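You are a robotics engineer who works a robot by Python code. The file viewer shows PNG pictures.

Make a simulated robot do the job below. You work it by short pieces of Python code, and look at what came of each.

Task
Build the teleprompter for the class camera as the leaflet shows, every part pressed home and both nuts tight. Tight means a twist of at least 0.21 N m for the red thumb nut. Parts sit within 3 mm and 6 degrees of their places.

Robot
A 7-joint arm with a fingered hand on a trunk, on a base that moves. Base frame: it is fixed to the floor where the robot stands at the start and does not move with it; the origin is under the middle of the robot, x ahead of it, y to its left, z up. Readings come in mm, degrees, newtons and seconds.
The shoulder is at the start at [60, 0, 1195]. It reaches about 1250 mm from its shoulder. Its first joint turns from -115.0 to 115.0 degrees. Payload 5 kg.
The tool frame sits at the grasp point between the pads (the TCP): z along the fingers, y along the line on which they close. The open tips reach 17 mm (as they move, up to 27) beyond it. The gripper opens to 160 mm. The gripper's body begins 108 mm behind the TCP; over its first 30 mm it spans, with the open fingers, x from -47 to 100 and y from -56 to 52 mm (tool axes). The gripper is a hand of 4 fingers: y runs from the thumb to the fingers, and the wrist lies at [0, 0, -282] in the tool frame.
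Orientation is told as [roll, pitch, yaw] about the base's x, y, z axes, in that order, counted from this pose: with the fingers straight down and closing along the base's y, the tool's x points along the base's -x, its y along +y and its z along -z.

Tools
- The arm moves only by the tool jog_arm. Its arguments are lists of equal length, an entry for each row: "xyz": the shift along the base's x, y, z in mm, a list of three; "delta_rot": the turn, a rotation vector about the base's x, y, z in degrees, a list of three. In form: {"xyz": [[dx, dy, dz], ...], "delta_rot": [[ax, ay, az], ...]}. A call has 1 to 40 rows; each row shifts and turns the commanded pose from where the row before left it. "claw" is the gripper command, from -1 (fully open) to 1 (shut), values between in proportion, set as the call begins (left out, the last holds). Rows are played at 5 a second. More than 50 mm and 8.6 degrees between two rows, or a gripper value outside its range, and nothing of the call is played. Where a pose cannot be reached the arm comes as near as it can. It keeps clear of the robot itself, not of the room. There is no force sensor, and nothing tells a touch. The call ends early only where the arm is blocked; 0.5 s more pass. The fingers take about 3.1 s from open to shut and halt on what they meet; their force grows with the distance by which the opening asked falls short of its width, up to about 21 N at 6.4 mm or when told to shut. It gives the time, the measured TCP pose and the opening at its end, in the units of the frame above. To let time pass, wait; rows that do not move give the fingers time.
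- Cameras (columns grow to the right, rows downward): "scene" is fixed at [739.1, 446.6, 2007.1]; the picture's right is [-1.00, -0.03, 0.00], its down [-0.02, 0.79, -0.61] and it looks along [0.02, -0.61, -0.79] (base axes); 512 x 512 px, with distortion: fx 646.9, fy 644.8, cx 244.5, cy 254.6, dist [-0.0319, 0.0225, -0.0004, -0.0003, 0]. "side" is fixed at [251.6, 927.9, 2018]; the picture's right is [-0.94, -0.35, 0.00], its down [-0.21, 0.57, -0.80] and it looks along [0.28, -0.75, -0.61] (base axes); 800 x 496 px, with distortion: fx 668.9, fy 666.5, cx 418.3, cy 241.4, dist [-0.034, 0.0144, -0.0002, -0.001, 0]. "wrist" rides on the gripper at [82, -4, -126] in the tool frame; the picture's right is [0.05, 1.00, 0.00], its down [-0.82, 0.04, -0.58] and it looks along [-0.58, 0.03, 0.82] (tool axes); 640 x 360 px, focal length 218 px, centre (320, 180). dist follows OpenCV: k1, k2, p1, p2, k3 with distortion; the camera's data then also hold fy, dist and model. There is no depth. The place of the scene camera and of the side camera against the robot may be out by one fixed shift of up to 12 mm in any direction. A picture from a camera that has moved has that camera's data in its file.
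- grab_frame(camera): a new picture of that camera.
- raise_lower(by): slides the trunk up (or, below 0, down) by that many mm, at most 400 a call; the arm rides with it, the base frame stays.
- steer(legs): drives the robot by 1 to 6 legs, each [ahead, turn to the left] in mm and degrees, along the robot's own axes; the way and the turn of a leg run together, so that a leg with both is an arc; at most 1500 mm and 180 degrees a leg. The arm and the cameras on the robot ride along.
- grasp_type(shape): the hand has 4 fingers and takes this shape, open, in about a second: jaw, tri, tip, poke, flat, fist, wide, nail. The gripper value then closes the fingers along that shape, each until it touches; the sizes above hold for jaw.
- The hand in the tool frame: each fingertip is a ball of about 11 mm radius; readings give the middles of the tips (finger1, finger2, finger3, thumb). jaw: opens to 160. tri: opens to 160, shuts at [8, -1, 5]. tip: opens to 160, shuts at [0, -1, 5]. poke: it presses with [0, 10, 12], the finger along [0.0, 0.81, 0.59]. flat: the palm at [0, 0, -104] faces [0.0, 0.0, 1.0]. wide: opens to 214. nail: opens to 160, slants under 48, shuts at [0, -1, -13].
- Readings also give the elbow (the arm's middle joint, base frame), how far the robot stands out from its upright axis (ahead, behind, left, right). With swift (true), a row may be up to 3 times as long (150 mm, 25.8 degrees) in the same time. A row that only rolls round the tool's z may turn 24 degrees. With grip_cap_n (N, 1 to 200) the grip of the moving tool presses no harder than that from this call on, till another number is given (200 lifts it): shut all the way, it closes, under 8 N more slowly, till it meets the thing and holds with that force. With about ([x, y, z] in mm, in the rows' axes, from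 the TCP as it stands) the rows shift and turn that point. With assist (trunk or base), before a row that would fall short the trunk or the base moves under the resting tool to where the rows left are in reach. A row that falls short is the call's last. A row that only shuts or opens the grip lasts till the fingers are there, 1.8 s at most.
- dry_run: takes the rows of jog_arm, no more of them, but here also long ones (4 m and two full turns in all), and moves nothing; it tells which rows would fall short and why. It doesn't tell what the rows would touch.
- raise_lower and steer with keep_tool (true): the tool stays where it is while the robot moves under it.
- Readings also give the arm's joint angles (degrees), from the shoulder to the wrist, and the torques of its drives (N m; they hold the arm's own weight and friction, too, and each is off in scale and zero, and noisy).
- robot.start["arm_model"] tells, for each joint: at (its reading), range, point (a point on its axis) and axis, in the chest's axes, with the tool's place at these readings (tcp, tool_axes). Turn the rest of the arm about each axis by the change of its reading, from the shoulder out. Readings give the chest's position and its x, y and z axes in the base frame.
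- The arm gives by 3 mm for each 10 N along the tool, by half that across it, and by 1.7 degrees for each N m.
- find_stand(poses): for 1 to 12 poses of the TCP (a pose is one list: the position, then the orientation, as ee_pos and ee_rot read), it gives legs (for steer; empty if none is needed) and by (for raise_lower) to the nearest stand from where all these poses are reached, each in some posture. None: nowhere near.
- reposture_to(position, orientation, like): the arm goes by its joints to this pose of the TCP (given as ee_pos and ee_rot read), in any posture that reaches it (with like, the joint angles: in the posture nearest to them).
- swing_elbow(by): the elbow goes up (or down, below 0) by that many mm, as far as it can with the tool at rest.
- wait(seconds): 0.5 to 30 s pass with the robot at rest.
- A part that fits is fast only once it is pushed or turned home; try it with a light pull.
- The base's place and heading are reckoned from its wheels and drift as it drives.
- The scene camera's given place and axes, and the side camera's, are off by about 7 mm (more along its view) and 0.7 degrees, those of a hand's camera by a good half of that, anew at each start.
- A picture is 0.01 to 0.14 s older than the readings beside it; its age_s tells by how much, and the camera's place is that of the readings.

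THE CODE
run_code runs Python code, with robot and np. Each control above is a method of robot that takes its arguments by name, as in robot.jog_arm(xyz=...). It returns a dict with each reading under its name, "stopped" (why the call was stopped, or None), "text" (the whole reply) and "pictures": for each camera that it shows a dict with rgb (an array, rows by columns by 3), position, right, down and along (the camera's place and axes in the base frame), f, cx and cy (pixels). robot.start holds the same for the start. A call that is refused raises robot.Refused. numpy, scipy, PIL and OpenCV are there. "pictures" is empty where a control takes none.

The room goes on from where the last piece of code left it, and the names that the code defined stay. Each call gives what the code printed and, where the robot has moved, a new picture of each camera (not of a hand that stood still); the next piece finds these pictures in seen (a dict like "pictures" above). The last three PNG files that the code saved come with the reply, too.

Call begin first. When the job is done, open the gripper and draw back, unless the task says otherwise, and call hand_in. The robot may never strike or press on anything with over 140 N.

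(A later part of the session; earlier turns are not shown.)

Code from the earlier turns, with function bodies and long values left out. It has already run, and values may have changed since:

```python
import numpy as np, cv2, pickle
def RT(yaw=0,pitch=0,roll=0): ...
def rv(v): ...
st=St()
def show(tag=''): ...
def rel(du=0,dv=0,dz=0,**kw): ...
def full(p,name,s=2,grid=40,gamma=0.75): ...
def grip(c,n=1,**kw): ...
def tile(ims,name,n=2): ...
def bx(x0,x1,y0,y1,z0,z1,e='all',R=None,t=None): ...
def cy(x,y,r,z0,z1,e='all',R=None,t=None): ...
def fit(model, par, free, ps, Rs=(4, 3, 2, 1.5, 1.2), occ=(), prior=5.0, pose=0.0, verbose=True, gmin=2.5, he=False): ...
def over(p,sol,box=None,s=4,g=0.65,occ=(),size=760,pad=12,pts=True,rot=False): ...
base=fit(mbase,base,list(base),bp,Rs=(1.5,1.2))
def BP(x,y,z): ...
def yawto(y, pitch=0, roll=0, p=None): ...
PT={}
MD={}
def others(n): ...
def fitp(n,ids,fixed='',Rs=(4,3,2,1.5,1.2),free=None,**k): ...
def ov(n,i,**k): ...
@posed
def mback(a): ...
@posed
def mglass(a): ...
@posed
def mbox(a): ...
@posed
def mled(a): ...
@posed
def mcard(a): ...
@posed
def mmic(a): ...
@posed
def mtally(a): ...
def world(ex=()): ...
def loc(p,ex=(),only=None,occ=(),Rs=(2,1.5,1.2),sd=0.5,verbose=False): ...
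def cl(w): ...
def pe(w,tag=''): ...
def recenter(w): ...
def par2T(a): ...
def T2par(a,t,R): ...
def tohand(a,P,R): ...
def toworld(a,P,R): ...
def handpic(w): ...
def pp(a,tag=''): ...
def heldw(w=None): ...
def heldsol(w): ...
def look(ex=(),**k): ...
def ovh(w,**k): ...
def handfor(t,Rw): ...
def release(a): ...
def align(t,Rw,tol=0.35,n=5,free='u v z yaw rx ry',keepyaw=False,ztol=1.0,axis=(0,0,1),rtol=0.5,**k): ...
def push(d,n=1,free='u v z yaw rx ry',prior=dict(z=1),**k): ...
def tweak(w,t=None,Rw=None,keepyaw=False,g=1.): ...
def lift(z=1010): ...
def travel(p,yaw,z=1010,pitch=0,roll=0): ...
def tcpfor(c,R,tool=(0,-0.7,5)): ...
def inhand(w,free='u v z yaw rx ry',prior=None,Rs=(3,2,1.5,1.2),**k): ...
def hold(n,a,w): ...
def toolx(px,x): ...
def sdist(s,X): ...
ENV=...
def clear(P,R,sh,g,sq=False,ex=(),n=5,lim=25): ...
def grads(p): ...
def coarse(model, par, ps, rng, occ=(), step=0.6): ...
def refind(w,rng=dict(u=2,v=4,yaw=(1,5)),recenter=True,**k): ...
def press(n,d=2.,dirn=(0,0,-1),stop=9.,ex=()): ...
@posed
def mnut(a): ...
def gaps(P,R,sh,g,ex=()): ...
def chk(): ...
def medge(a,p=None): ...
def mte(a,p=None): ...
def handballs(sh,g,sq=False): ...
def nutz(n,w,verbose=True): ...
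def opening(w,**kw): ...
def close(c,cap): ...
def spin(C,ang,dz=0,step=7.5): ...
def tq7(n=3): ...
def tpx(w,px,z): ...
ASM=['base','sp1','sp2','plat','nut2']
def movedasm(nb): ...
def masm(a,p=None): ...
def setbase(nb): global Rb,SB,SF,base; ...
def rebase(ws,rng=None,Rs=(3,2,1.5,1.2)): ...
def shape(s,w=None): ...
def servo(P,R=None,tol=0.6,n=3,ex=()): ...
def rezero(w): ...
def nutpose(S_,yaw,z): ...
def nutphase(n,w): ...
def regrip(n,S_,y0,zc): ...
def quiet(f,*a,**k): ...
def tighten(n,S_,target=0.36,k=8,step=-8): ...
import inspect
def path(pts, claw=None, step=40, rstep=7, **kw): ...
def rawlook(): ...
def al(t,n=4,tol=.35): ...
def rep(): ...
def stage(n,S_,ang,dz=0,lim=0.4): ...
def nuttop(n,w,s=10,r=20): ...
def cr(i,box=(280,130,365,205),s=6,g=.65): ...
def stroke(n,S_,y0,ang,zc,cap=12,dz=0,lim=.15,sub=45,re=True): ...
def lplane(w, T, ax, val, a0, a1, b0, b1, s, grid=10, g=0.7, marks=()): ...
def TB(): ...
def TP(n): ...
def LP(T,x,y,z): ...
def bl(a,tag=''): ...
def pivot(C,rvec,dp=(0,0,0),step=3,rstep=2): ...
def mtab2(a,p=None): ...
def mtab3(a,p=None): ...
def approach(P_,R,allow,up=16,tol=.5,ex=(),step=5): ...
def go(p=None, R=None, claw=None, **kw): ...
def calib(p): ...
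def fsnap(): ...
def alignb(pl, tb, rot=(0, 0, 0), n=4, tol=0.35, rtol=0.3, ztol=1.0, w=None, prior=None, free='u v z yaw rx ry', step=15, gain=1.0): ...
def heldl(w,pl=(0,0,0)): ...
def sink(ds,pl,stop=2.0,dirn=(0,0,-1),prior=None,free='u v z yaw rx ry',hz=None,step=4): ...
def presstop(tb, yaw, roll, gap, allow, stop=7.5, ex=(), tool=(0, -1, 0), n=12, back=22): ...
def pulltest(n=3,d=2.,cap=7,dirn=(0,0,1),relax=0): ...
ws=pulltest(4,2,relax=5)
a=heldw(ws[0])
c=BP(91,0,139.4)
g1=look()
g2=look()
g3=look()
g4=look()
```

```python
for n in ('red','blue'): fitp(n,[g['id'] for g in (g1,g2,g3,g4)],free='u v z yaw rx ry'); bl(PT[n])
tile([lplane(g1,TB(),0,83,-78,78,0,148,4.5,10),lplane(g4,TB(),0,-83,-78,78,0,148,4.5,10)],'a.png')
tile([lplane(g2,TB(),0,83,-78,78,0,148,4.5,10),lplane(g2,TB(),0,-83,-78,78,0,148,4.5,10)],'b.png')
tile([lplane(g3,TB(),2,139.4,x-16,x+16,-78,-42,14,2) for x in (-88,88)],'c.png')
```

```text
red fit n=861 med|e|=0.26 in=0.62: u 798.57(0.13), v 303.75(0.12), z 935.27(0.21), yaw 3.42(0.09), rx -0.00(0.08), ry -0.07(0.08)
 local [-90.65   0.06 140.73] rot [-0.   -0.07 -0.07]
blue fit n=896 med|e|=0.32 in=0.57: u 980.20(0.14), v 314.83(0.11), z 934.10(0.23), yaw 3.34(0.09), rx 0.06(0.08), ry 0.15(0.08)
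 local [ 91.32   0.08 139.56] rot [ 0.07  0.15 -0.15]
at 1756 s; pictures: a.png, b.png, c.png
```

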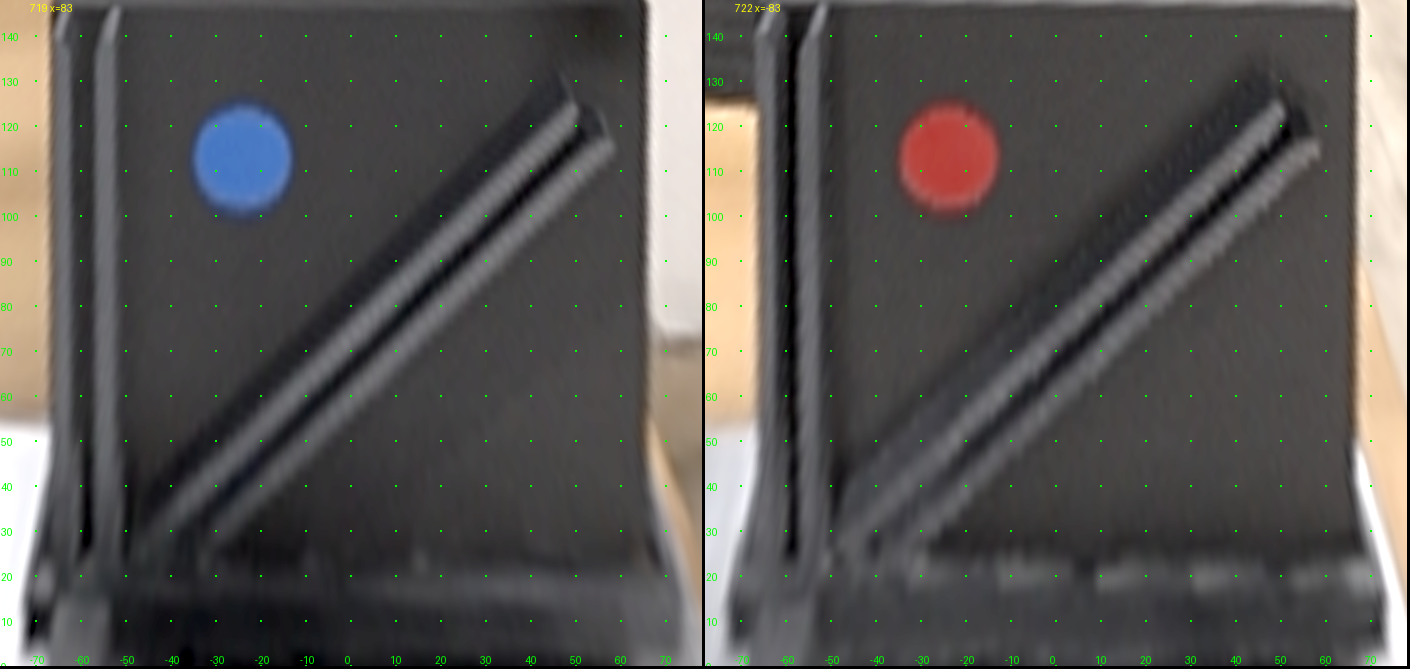

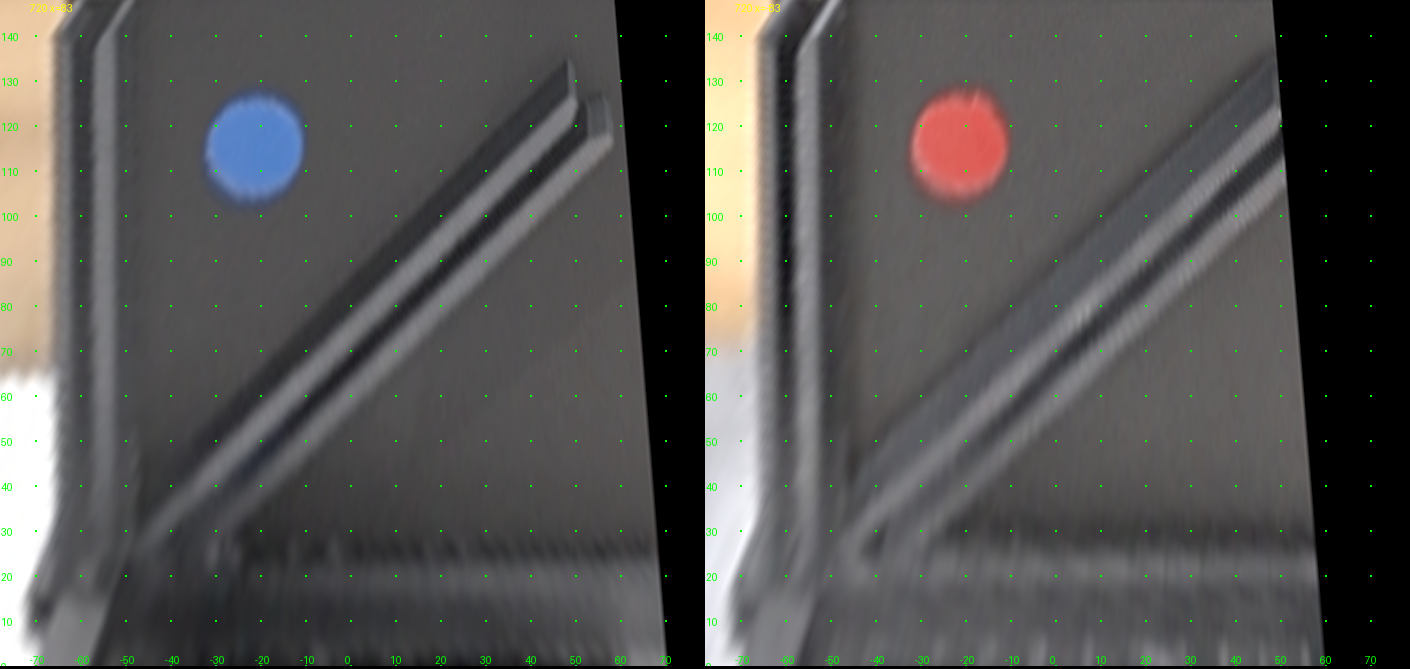

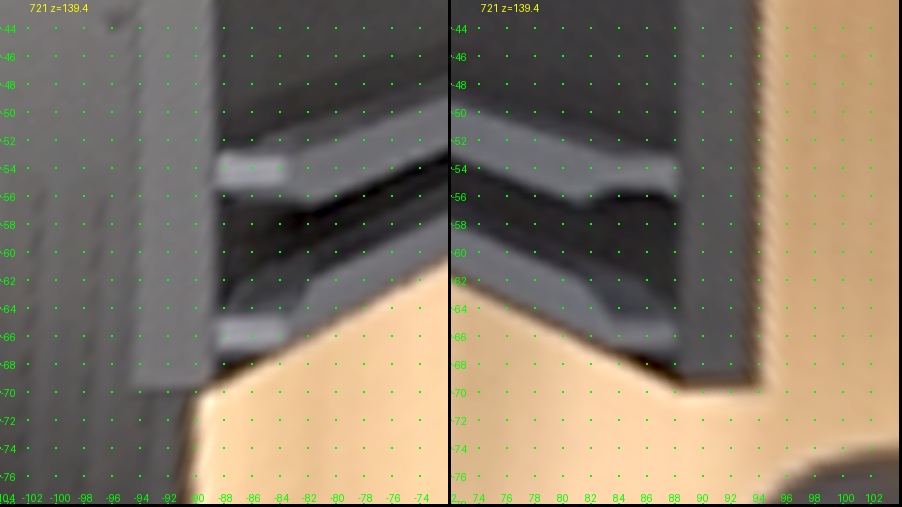

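```python
for n,x in (('red',-91),('blue',91)):
    c=BP(x,0,139.8); PT[n].update(u=c[0],v=c[1],z=c[2],rx=0,ry=0,yaw=base['yaw'],gy=-60.1,gw=4.3,dz=-73.8,dw=5.0,d0=-60,d1=76)
lift(1010); yawto(-90,0,0,[852,-60,1010]); go([852,-90,945]); b1=look(); go([852,-30,905]); b2=look()
go([852,-60,1000]); yawto(0,0,0,[852,-139,985]); b3=look(); go([852,-100,975]); b4=look()
print(MD['back'](PT['back']))
fitp('back',[b['id'] for b in (b1,b2,b3,b4)],free='u v z yaw rx w t r hz')
tile([lplane(b2,TP('back'),1,2,-100,100,-135,15,3.6,10),lplane(b1,TP('back'),2,0,-100,100,-20,20,3.6,10),ov('back',b3,size=540),ov('back',b4,size=540)],'a.png',n=2)
```

```text
[{'k': 'b', 'lo': array([ -86.92,   -2.  , -122.  ]), 'hi': array([86.92,  2.  ,  0.  ]), 'e': 'all', 'R': array([[ 1., -0.,  0.],
       [ 0.,  1.,  0.],
       [-0.,  0.,  1.]]), 't': array([ 852.16, -139.5 ,  909.  ])}, {'k': 'c', 'c': array([0., 0.]), 'r': 29.564730963469614, 'z0': -2, 'z1': 2, 'e': 'tb', 'R': array([[ 1., -0., -0.],
       [ 0.,  0.,  1.],
       [-0., -1.,  0.]]), 't': array([ 852.06, -139.5 ,  849.  ]), 'ghost': 1}]
back fit n=590 med|e|=0.20 in=0.70: u 852.29(0.08), v -139.83(0.08), z 910.01(0.12), yaw 0.45(0.06), rx -0.20(0.13), w 86.91(0.09), t 0.00(0.05), r 30.07(0.16), hz -62.56(0.28)
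at 1769 s; pictures: scene, wrist, side, a.png
```

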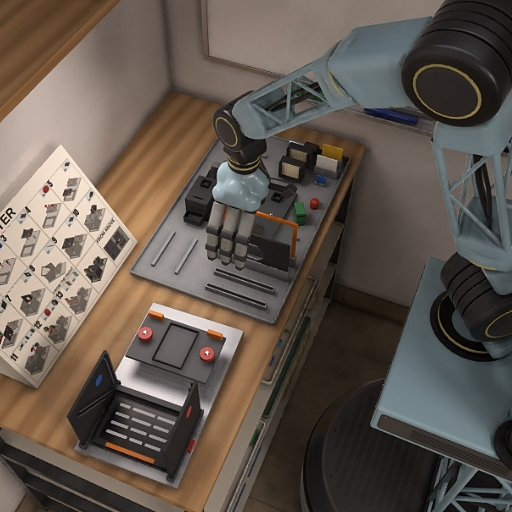

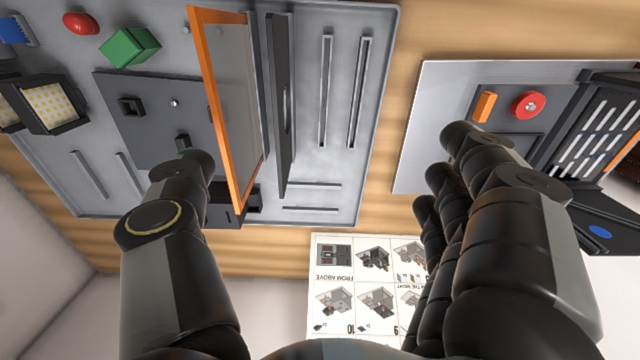

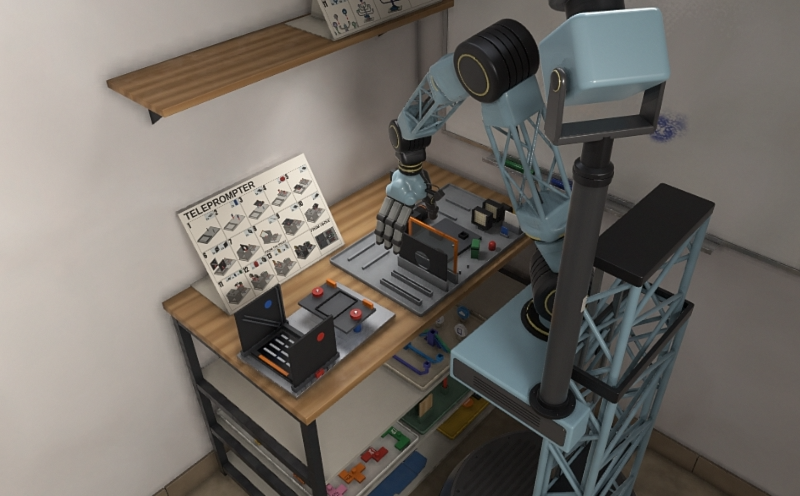

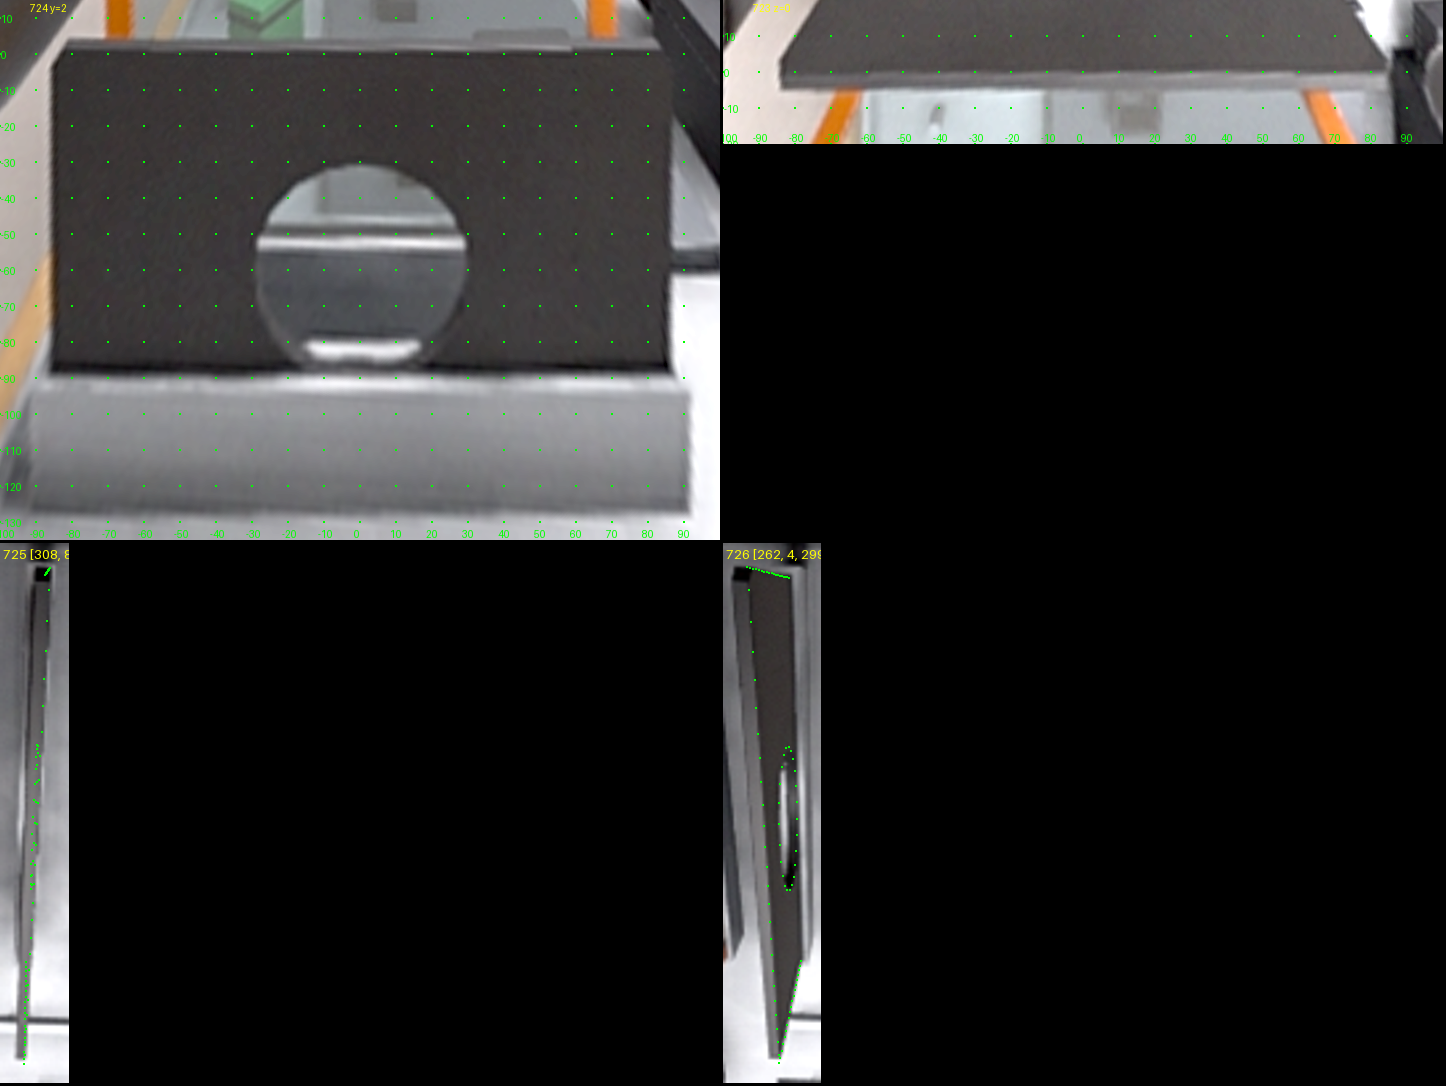

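```python
def mback(a,p=None):
    t,Rr=par2T(a); k=dict(R=Rr,t=t); c=a['c']
    s=[bx(-a['w']+c,a['w']-c,-a['t'],a['t'],-a['h'],0,e='tb',**k),bx(-a['w'],a['w'],-a['t'],a['t'],-a['h']+c,-c,e='all',**k)]
    s[1]['e']='v'
    h=cy(0,0,a['r'],-a['t'],a['t'],e='tb',R=Rr@np.array([[1,0,0],[0,0,1],[0,-1,0.]]),t=t+Rr@[0,0,a['hz']]); h['ghost']=1
    return s+[h]
MD['back']=mback; PT['back'].update(t=2.4,v=-142.2,c=3.,h=124.2); PT['r3'].update(v=-142.2,h=32)
fitp('back',[b['id'] for b in (b1,b2,b3,b4)],free='u v z yaw rx ry w t r hz c',Rs=(2,1.5,1.2))
fitp('glass',[b['id'] for b in (b1,b2,b3,b4)],free='u v z yaw rx',Rs=(3,2,1.5,1.2))
tile([ov('back',b,size=500) for b in (b1,b2,b3,b4)],'a.png',n=4)
T=TP('back')
for yw in (0,-180):
 for roll in (5,0,-5):
  R=RT(PT['back']['yaw']+yw,0,roll)
  for d in (8,12,16):
    print(yw,roll,d,end=' '); clear(tcpfor(LP(T,0,1.5,-d),R),R,'jaw',12,n=3,lim=15)
```

```text
back fit n=406 med|e|=0.17 in=0.83: u 852.23(0.14), v -142.12(0.07), z 910.21(0.12), yaw 0.68(0.06), rx -0.48(0.13), ry -0.04(0.11), w 87.19(0.12), t 2.38(0.05), r 30.21(0.22), hz -63.06(0.36), c 3.25(0.19)
glass fit n=594 med|e|=0.19 in=0.80: u 852.59(0.04), v -184.76(0.06), z 934.63(0.08), yaw 0.53(0.05), rx -0.53(0.14)
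0 5 8 clear: glass/thumb-1 -15.2, back/thumb-tip 2.1
0 5 12 clear: glass/thumb-1 -15.7, back/thumb-tip 2.1
0 5 16 clear: glass/thumb-1 -15.5, back/thumb-tip 2.1
0 0 8 clear: glass/thumb-1 -10.9, back/thumb-tip 2.1
0 0 12 clear: glass/thumb-1 -12.7, back/thumb-tip 2.1
0 0 16 clear: glass/thumb-1 -13.0, back/thumb-tip 2.1
0 -5 8 clear: glass/thumb-1 -6.3, back/thumb-tip 2.0
0 -5 12 clear: glass/thumb-1 -8.8, back/thumb-tip 2.0
0 -5 16 clear: glass/thumb-1 -9.4, back/thumb-tip 2.0
-180 5 8 clear: glass/f3-1 -9.4, back/f1-tip 2.8
-180 5 12 clear: glass/f3-1 -10.5, back/f1-tip 2.8
-180 5 16 clear: glass/f3-1 -10.5, back/f1-tip 2.8
-180 0 8 clear: glass/f3-1 -13.4, back/f1-tip 2.8
-180 0 12 clear: glass/f3-1 -13.4, back/f1-tip 2.8
-180 0 16 clear: glass/f1-1 -13.7, back/f1-tip 2.8
-180 -5 8 clear: glass/f1-1 -14.1, back/f1-tip 2.6
-180 -5 12 clear: glass/f1-1 -11.6, back/f1-tip 2.6
-180 -5 16 clear: glass/f1-1 -10.6, back/f1-tip 2.6
at 1769 s; pictures: none, as the robot has not moved
```

```python
def mind(P_,R_,sh,g,names,sq=False):
    hb=handballs(sh,g,sq); X=np.array([b[1] for b in hb],float)@R_.T+P_; r=np.array([b[2] for b in hb],float); out={}
    for n in names:
        S_=MD[n](PT[n]) if n in PT else ENV[n]; dd=np.min([sdist(s,X)-r for s in S_ if not s.get('ghost')],0); out[n]=(round(dd.min(),1),hb[dd.argmin()][0])
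    return out
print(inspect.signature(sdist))
T=TP('back')
for yw,sg in ((-180,1),(0,-1)):
  for L,g in ((0,12),(0,3),(8,3),(16,3),(24,3),(30,3),(36,3)):
    row=[]
    for roll in (-5,0,5,10,15,20,25):
        R=RT(PT['back']['yaw']+yw,0,roll*sg); row.append(mind(tcpfor(LP(T,0,0,-13+L),R),R,'jaw',g,['glass'])['glass'][0])
    print(yw,L,g,np.array(row))
```

```text
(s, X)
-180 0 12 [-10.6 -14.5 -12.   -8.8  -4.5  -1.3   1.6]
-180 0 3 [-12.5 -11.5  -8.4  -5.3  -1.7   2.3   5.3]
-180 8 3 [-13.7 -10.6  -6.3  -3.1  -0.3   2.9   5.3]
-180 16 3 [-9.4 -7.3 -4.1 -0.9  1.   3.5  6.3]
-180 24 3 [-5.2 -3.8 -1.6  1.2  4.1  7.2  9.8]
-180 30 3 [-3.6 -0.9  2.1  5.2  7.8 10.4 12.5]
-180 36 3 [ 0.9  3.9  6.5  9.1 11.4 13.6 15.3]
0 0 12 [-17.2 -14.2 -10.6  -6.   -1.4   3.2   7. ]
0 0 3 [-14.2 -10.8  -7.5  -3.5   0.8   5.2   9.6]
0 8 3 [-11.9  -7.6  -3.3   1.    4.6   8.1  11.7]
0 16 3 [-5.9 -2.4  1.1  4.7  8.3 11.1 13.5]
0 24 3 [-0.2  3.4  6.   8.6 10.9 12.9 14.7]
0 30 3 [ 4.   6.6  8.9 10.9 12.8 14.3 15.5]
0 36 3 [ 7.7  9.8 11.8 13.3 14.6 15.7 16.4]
at 1769 s; pictures: none, as the robot has not moved
```

```python
yb=PT['back']['yaw']; opening(13); print(st.tips)
C0=LP(T,-6,0,-14.5); R=RT(yb,0,-20); P_=tcpfor(C0,R)
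yawto(yb,0,-20,P_+[0,0,60]); show()
for up in (30,20,10,0): print(up,mind(P_+[0,0,up],R,'jaw',13,['glass','back']))
st.allow={'glass'}
w=approach(P_,R,['back','glass'],up=30); print(mind(w['P'],w['R'],'jaw',st.gap,['glass','back']))
full(w,'a.png')
```

```text
[[ 29.8  16.    6.4]
 [ -0.2  16.2   5.9]
 [-30.   15.7   6. ]
 [ -0.3 -20.5   3.3]]
 p [ 848.34 -139.25  962.5 ] ypr [  1.1   0.2 -19.8] err [2.12 0.69 2.33] gap 14.4 q [-53.3  24.4 -60.3 129.3   2.2  36.1 -97.8] tq [ -2.06 -19.68  -6.37 -10.87  -0.93   0.43  -0.21]
30 {'glass': (np.float64(9.7), 'thumb-0'), 'back': (np.float64(5.5), 'f3-tip')}
20 {'glass': (np.float64(7.8), 'thumb-0'), 'back': (np.float64(3.3), 'f1-tip')}
10 {'glass': (np.float64(5.5), 'thumb-1'), 'back': (np.float64(3.0), 'thumb-tip')}
0 {'glass': (np.float64(2.2), 'thumb-1'), 'back': (np.float64(2.7), 'thumb-tip')}
  servo 727 [ -2.07  -0.75 -32.41] [ 0.05 -0.19 -0.4 ]
  servo 728 [ 0.17  0.1  -0.03] [-0.1   0.21  0.18]
 730 P [ 847.25 -140.01  900.93] ypr [  0.48  -0.17 -19.86] P-cp [3.1  1.1  3.75] read-P [-0.99  0.03 -0.43] gap 14.4
miss [-1.04  0.07 -0.76]
{'glass': (np.float64(2.1), 'thumb-1'), 'back': (np.float64(3.5), 'thumb-tip')}
at 1779 s; pictures: scene, wrist, side, a.png
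```

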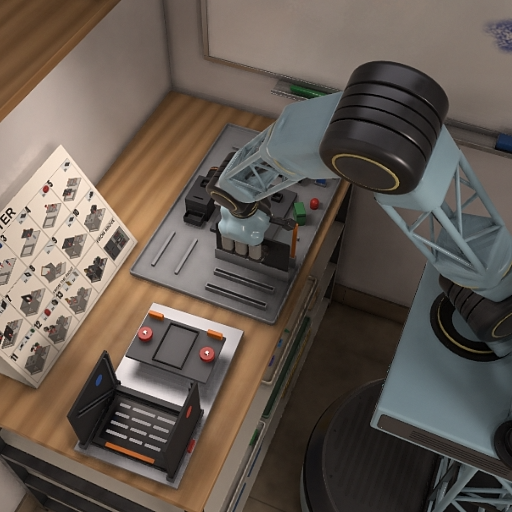

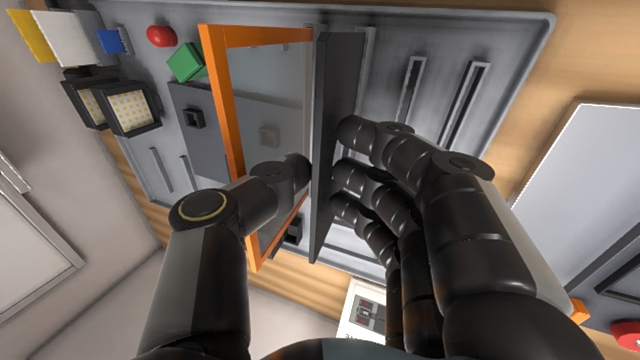

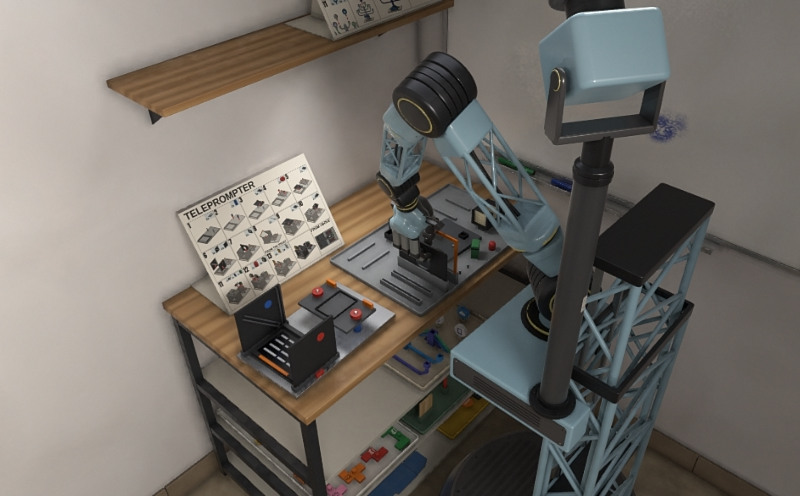

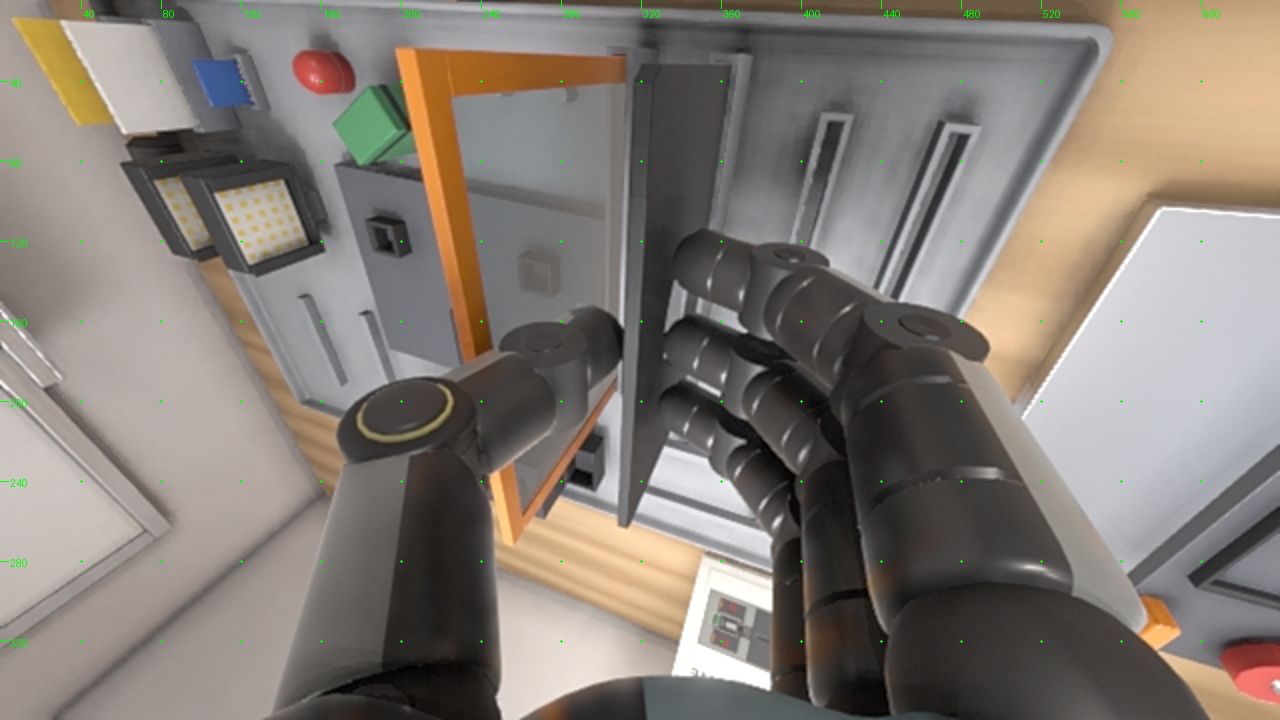

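```python
close(0,7); w=look(['back']); print(st.gap,st.tips); fitp('back',[w['id']],free='v z rx',prior=1.,Rs=(2,1.5,1.2))
ex_=T[1][:,0]; cur=-20; Cc=w['P']+w['R']@np.array([0,-1.5,5]); Cv=Cc[1]; e0=w['P']-st.cp
for dz,rl in ((4,-18),(5,-14),(6,-9),(6,-3),(5,2),(4,5)):
    Cc=w['P']+w['R']@np.array([0,-1.5,5]); dR=rv(ex_*(rl-cur)); cur=rl
    Pn=Cc+[0,.6*(Cv-Cc[1]),dz]+dR@(w['P']-Cc); go(st.cp+Pn-w['P'],dR@st.cR,step=3,rstep=2.5); z0=PT['back']['z']
    w=look(['back']); a=coarse(mback,dict(PT['back'],z=z0+dz),[w],dict(z=5,v=2),occ=others('back')); PT['back']=fit(mback,a,'u v z rx ry yaw',[w],occ=others('back'),Rs=(2,1.5,1.2),verbose=False,prior=dict(u=1,v=2,z=2,rx=2,ry=1,yaw=1)); a=PT['back']
    Cc=w['P']+w['R']@np.array([0,-1.5,5])
    print(w['id'],'pinch',Cc.round(1),'panel',np.round([a[k] for k in ('u','v','z','rx','ry','yaw')],1),'give',(w['P']-st.cp-e0).round(1),st.gap,mind(w['P'],w['R'],'jaw',st.gap,['glass']))
    if a['z']-Cc[2]<9: break
tile([ov('back',w,size=700)],'a.png')
```

```text
4.3 [[ 29.9  12.7   5.3]
 [  0.1  13.    5.2]
 [-30.2  13.    6.2]
 [ -0.6 -13.8   4.2]]
back fit n=95 med|e|=0.23 in=0.64: v -141.70(0.20), z 909.98(0.53), rx -1.17(0.36)
732 pinch [ 847.5 -143.2  900.8] panel [ 852.2 -141.7  914.3   -0.6   -0.1    0.5] give [0.2 0.  0.4] 4.3 {'glass': (np.float64(4.7), 'thumb-1')}
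733 pinch [ 846.7 -143.5  905. ] panel [ 851.7 -141.6  919.1   -1.    -0.1    0.4] give [-0.7 -0.3 -0.4] 4.1 {'glass': (np.float64(2.9), 'thumb-1')}
734 pinch [ 846.6 -143.   911.1] panel [ 851.6 -141.3  925.8   -0.6   -0.3    0.2] give [-0.8  0.1 -0.3] 5.3 {'glass': (np.float64(2.3), 'thumb-1')}
735 pinch [ 846.5 -143.5  917.5] panel [ 851.6 -141.8  932.8   -1.4    0.     0.2] give [-0.8 -0.3  0.1] 5.3 {'glass': (np.float64(1.8), 'thumb-1')}
736 pinch [ 846.3 -143.3  922.5] panel [ 851.  -141.4  937.3   -1.4   -0.8    0.3] give [-1.1 -0.3  0.1] 5.4 {'glass': (np.float64(1.8), 'thumb-1')}
737 pinch [ 846.8 -142.6  926.7] panel [ 851.4 -140.7  941.6   -0.6   -0.9    0.3] give [-0.6  0.4  0.3] 5.4 {'glass': (np.float64(3.1), 'thumb-1')}
at 1789 s; pictures: scene, wrist, side, a.png
```

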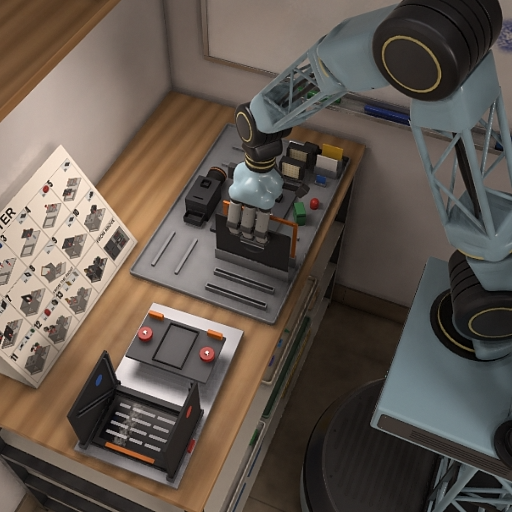

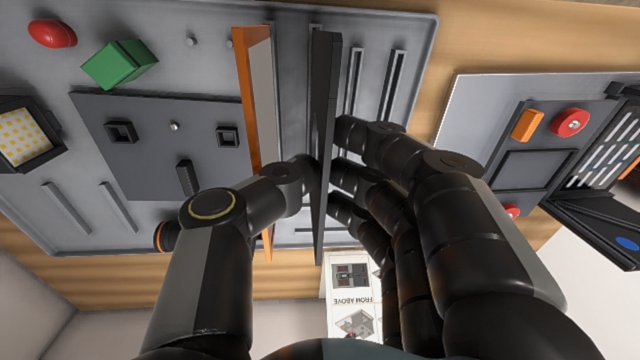

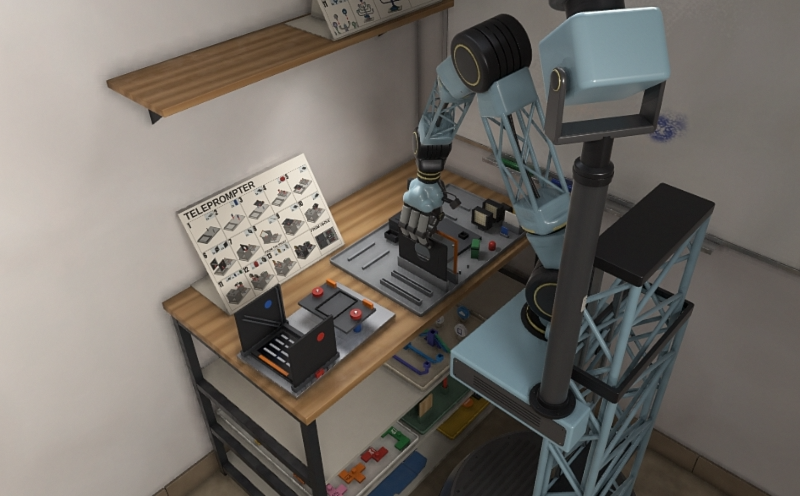

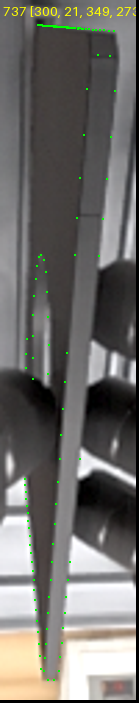

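```python
close(0,200); w=look(['back']); fitp('back',[w['id']],free='u v z rx ry yaw',prior=dict(u=1,v=2,z=1,rx=2,ry=1,yaw=1),Rs=(3,2,1.5,1.2)); hold('back',PT['back'],w)
go(st.cp+[0,0,14],step=4); w=look(); inhand(w,prior=dict(z=2),verbose=False); pp(st.h,str(st.gap))
go(st.cp+[0,15,50],step=8); st.allow=set(); go([860,-20,1085],step=15); w=look(); inhand(w,prior=dict(z=2),verbose=False); pp(st.h,str(st.gap))
yawto(base['yaw'],0,5.3,BP(-6,-60,290)); chk()
w=look(); inhand(w,prior=dict(z=2),verbose=False); pp(st.h,str(st.gap)); print(heldl(w,(0,0,-124.2)))
s,d=fsnap()
tile([ovh(w,size=600),over(s,heldsol(w)+MD['red'](PT['red'])+MD['blue'](PT['blue']),g='auto',size=600),over(d,heldsol(w)+MD['red'](PT['red'])+MD['blue'](PT['blue']),g='auto',size=600)],'a.png',n=3)
```

```text
back fit n=98 med|e|=0.15 in=0.79: u 851.24(0.11), v -140.63(0.10), z 941.68(0.41), rx -0.63(0.13), ry -0.91(0.17), yaw 0.34(0.07)
in hand u 4.69 v 1.68 z 9.84 yaw -0.13 rx -5.50 ry -0.46
4.5 u 4.93 v 1.62 z 9.68 yaw -0.18 rx -5.27 ry -0.24
4.0 u 4.92 v 1.33 z 9.55 yaw 0.22 rx -4.99 ry -0.29
3.9 u 4.94 v 0.85 z 10.34 yaw 0.36 rx -4.59 ry 0.42
(array([  0.67, -58.03, 177.97]), array([0.58, 0.03, 0.36]))
at 1799 s; pictures: scene, wrist, side, a.png
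```

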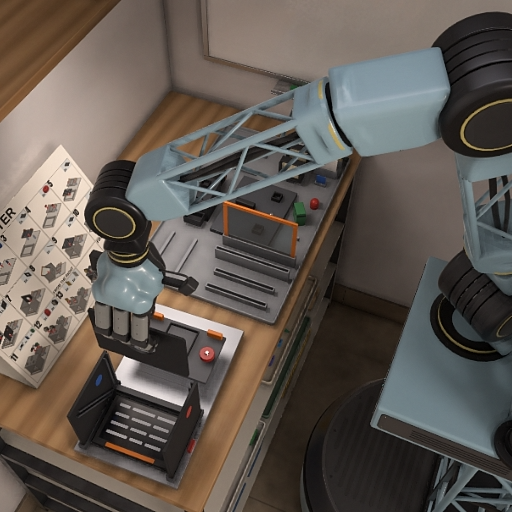

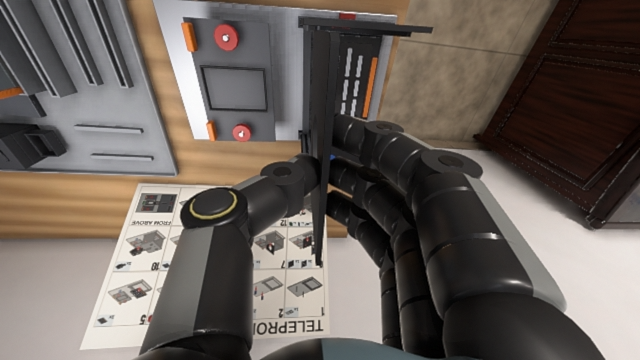

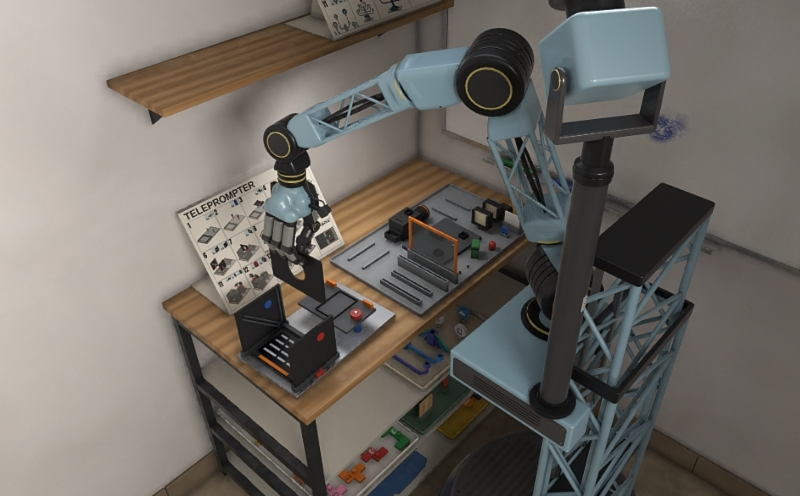

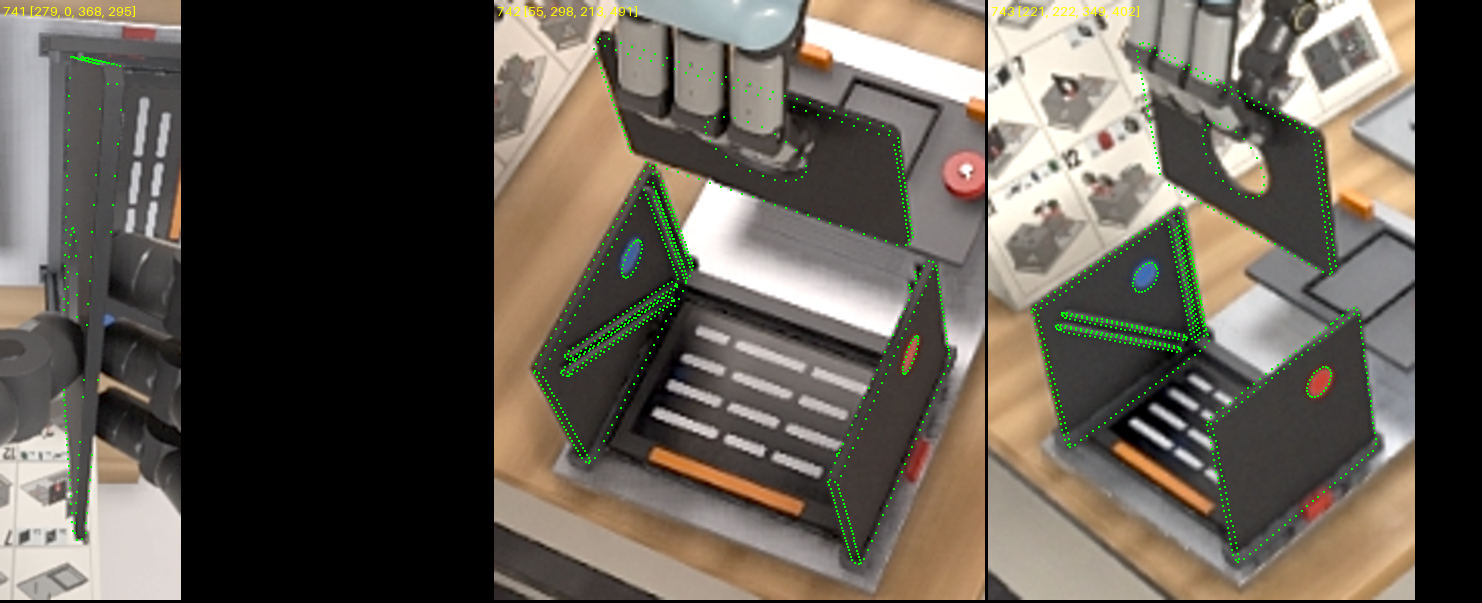

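```python
st.h0=dict(st.h); pr=dict(u=.4,v=.6,z=.3,yaw=.4,rx=.6,ry=.2)
w=alignb((0,0,-124.2),(0,-60.1,144),w=w,n=4,prior=pr)
s,d=fsnap(); pp(st.h)
tile([cr(w,(285,5,355,65),8,.5),cr(w,(285,150,355,210),8,.5),over(d,heldsol(w)+MD['red'](PT['red'])+MD['blue'](PT['blue']),g='auto',size=600,box=(250,235,345,335))],'a.png',n=3)
```

```text
ab 741 e [ -0.67  -2.07 -33.97] r [-0.58 -0.03 -0.36] hz 10.3 3.9
  ab 744 e [ 1.03  0.29 -1.41] r [-0.14  0.05 -0.33] hz 10.4 3.9
  ab 745 e [-1.15 -1.1   1.21] r [-0.09 -0.06 -0.33] hz 10.3 3.9
  ab 746 e [ 0.25  0.66 -0.79] r [-0.17 -0.01  0.21] hz 10.3 3.9
  ab 747 e [0.23 0.3  0.05] r [-0.13  0.01  0.24] hz 10.3 3.9
 u 5.13 v 0.87 z 10.31 yaw 0.26 rx -4.57 ry 0.40
at 1804 s; pictures: scene, wrist, side, a.png
```

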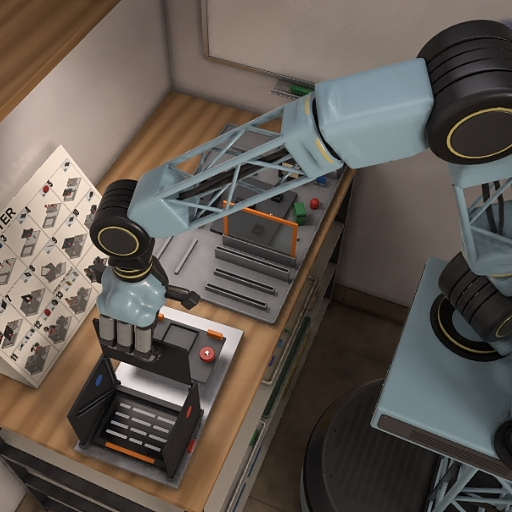

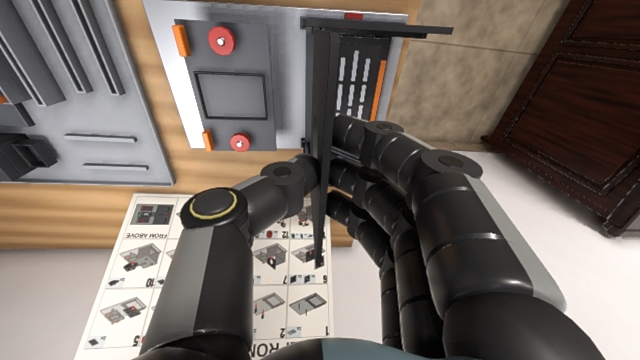

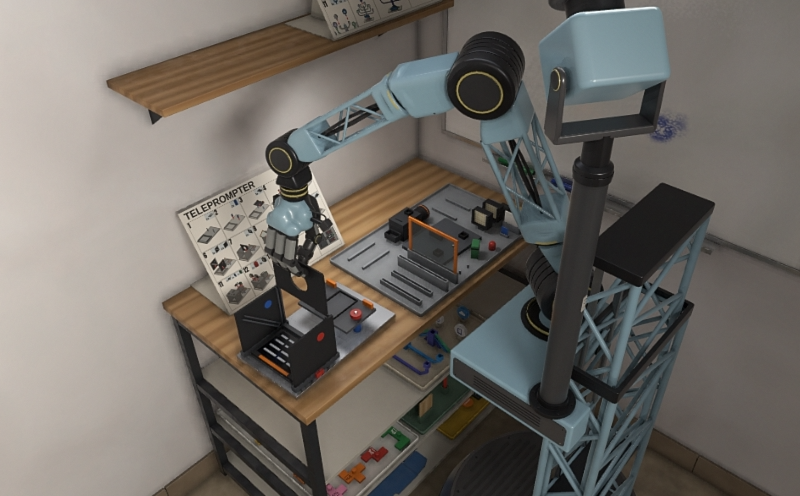

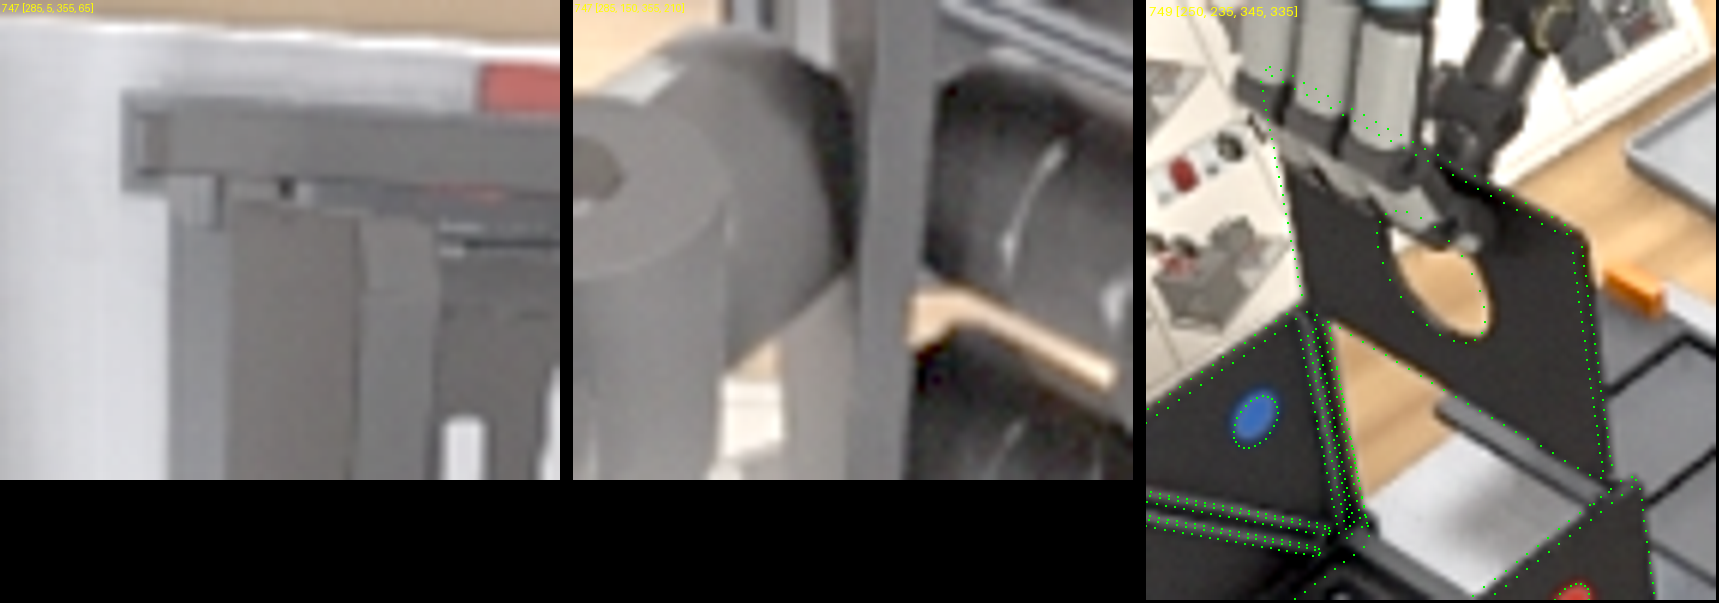

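```python
go(st.cp+TB()[1]@[-.8,0,0],step=3); st.w=look()
pr=dict(u=.5,v=.6,z=1.,yaw=.6,rx=1.,ry=.5)
w=sink([3,3,3,3,4,5],(0,0,-124.2),stop=1.8,hz=12.5,prior=pr)
tile([cr(w,(285,5,355,65),8,.5),ovh(w,size=480)],'a.png',n=3)
```

```text
751 pt [ -0.4 -59.7 141.2] rot [ 0.2 -0.1 -0.2] give [-0.  -0.7 -0.2] hz 10.3 3.9 [-27.07 -14.66]
752 pt [ -1.5 -59.6 138.5] rot [ 0.1 -0.  -0.2] give [-0.9 -0.5  0. ] hz 10.4 3.9 [-27.2  -14.88]
753 pt [ -0.9 -60.  135.2] rot [ 0.1 -0.1 -0.2] give [-0.4 -1.1 -0.2] hz 10.3 4.2 [-27.76 -14.31]
754 pt [ -1.4 -59.5 131.5] rot [ 0.2 -0.2 -0.1] give [-1.1 -0.6 -0.8] hz 10.2 4.3 [-27.37 -15.02]
755 pt [ -1.4 -59.5 128.1] rot [ 0.1 -0.2 -0.1] give [-1.2 -0.4 -0.3] hz 10.3 4.3 [-27.69 -14.16]
756 pt [ -0.3 -59.5 122.9] rot [-0.2 -0.1  0. ] give [ 0.1  0.4 -0.3] hz 10.2 4.3 [-28.45 -14.23]
at 1811 s; pictures: scene, wrist, side, a.png
```

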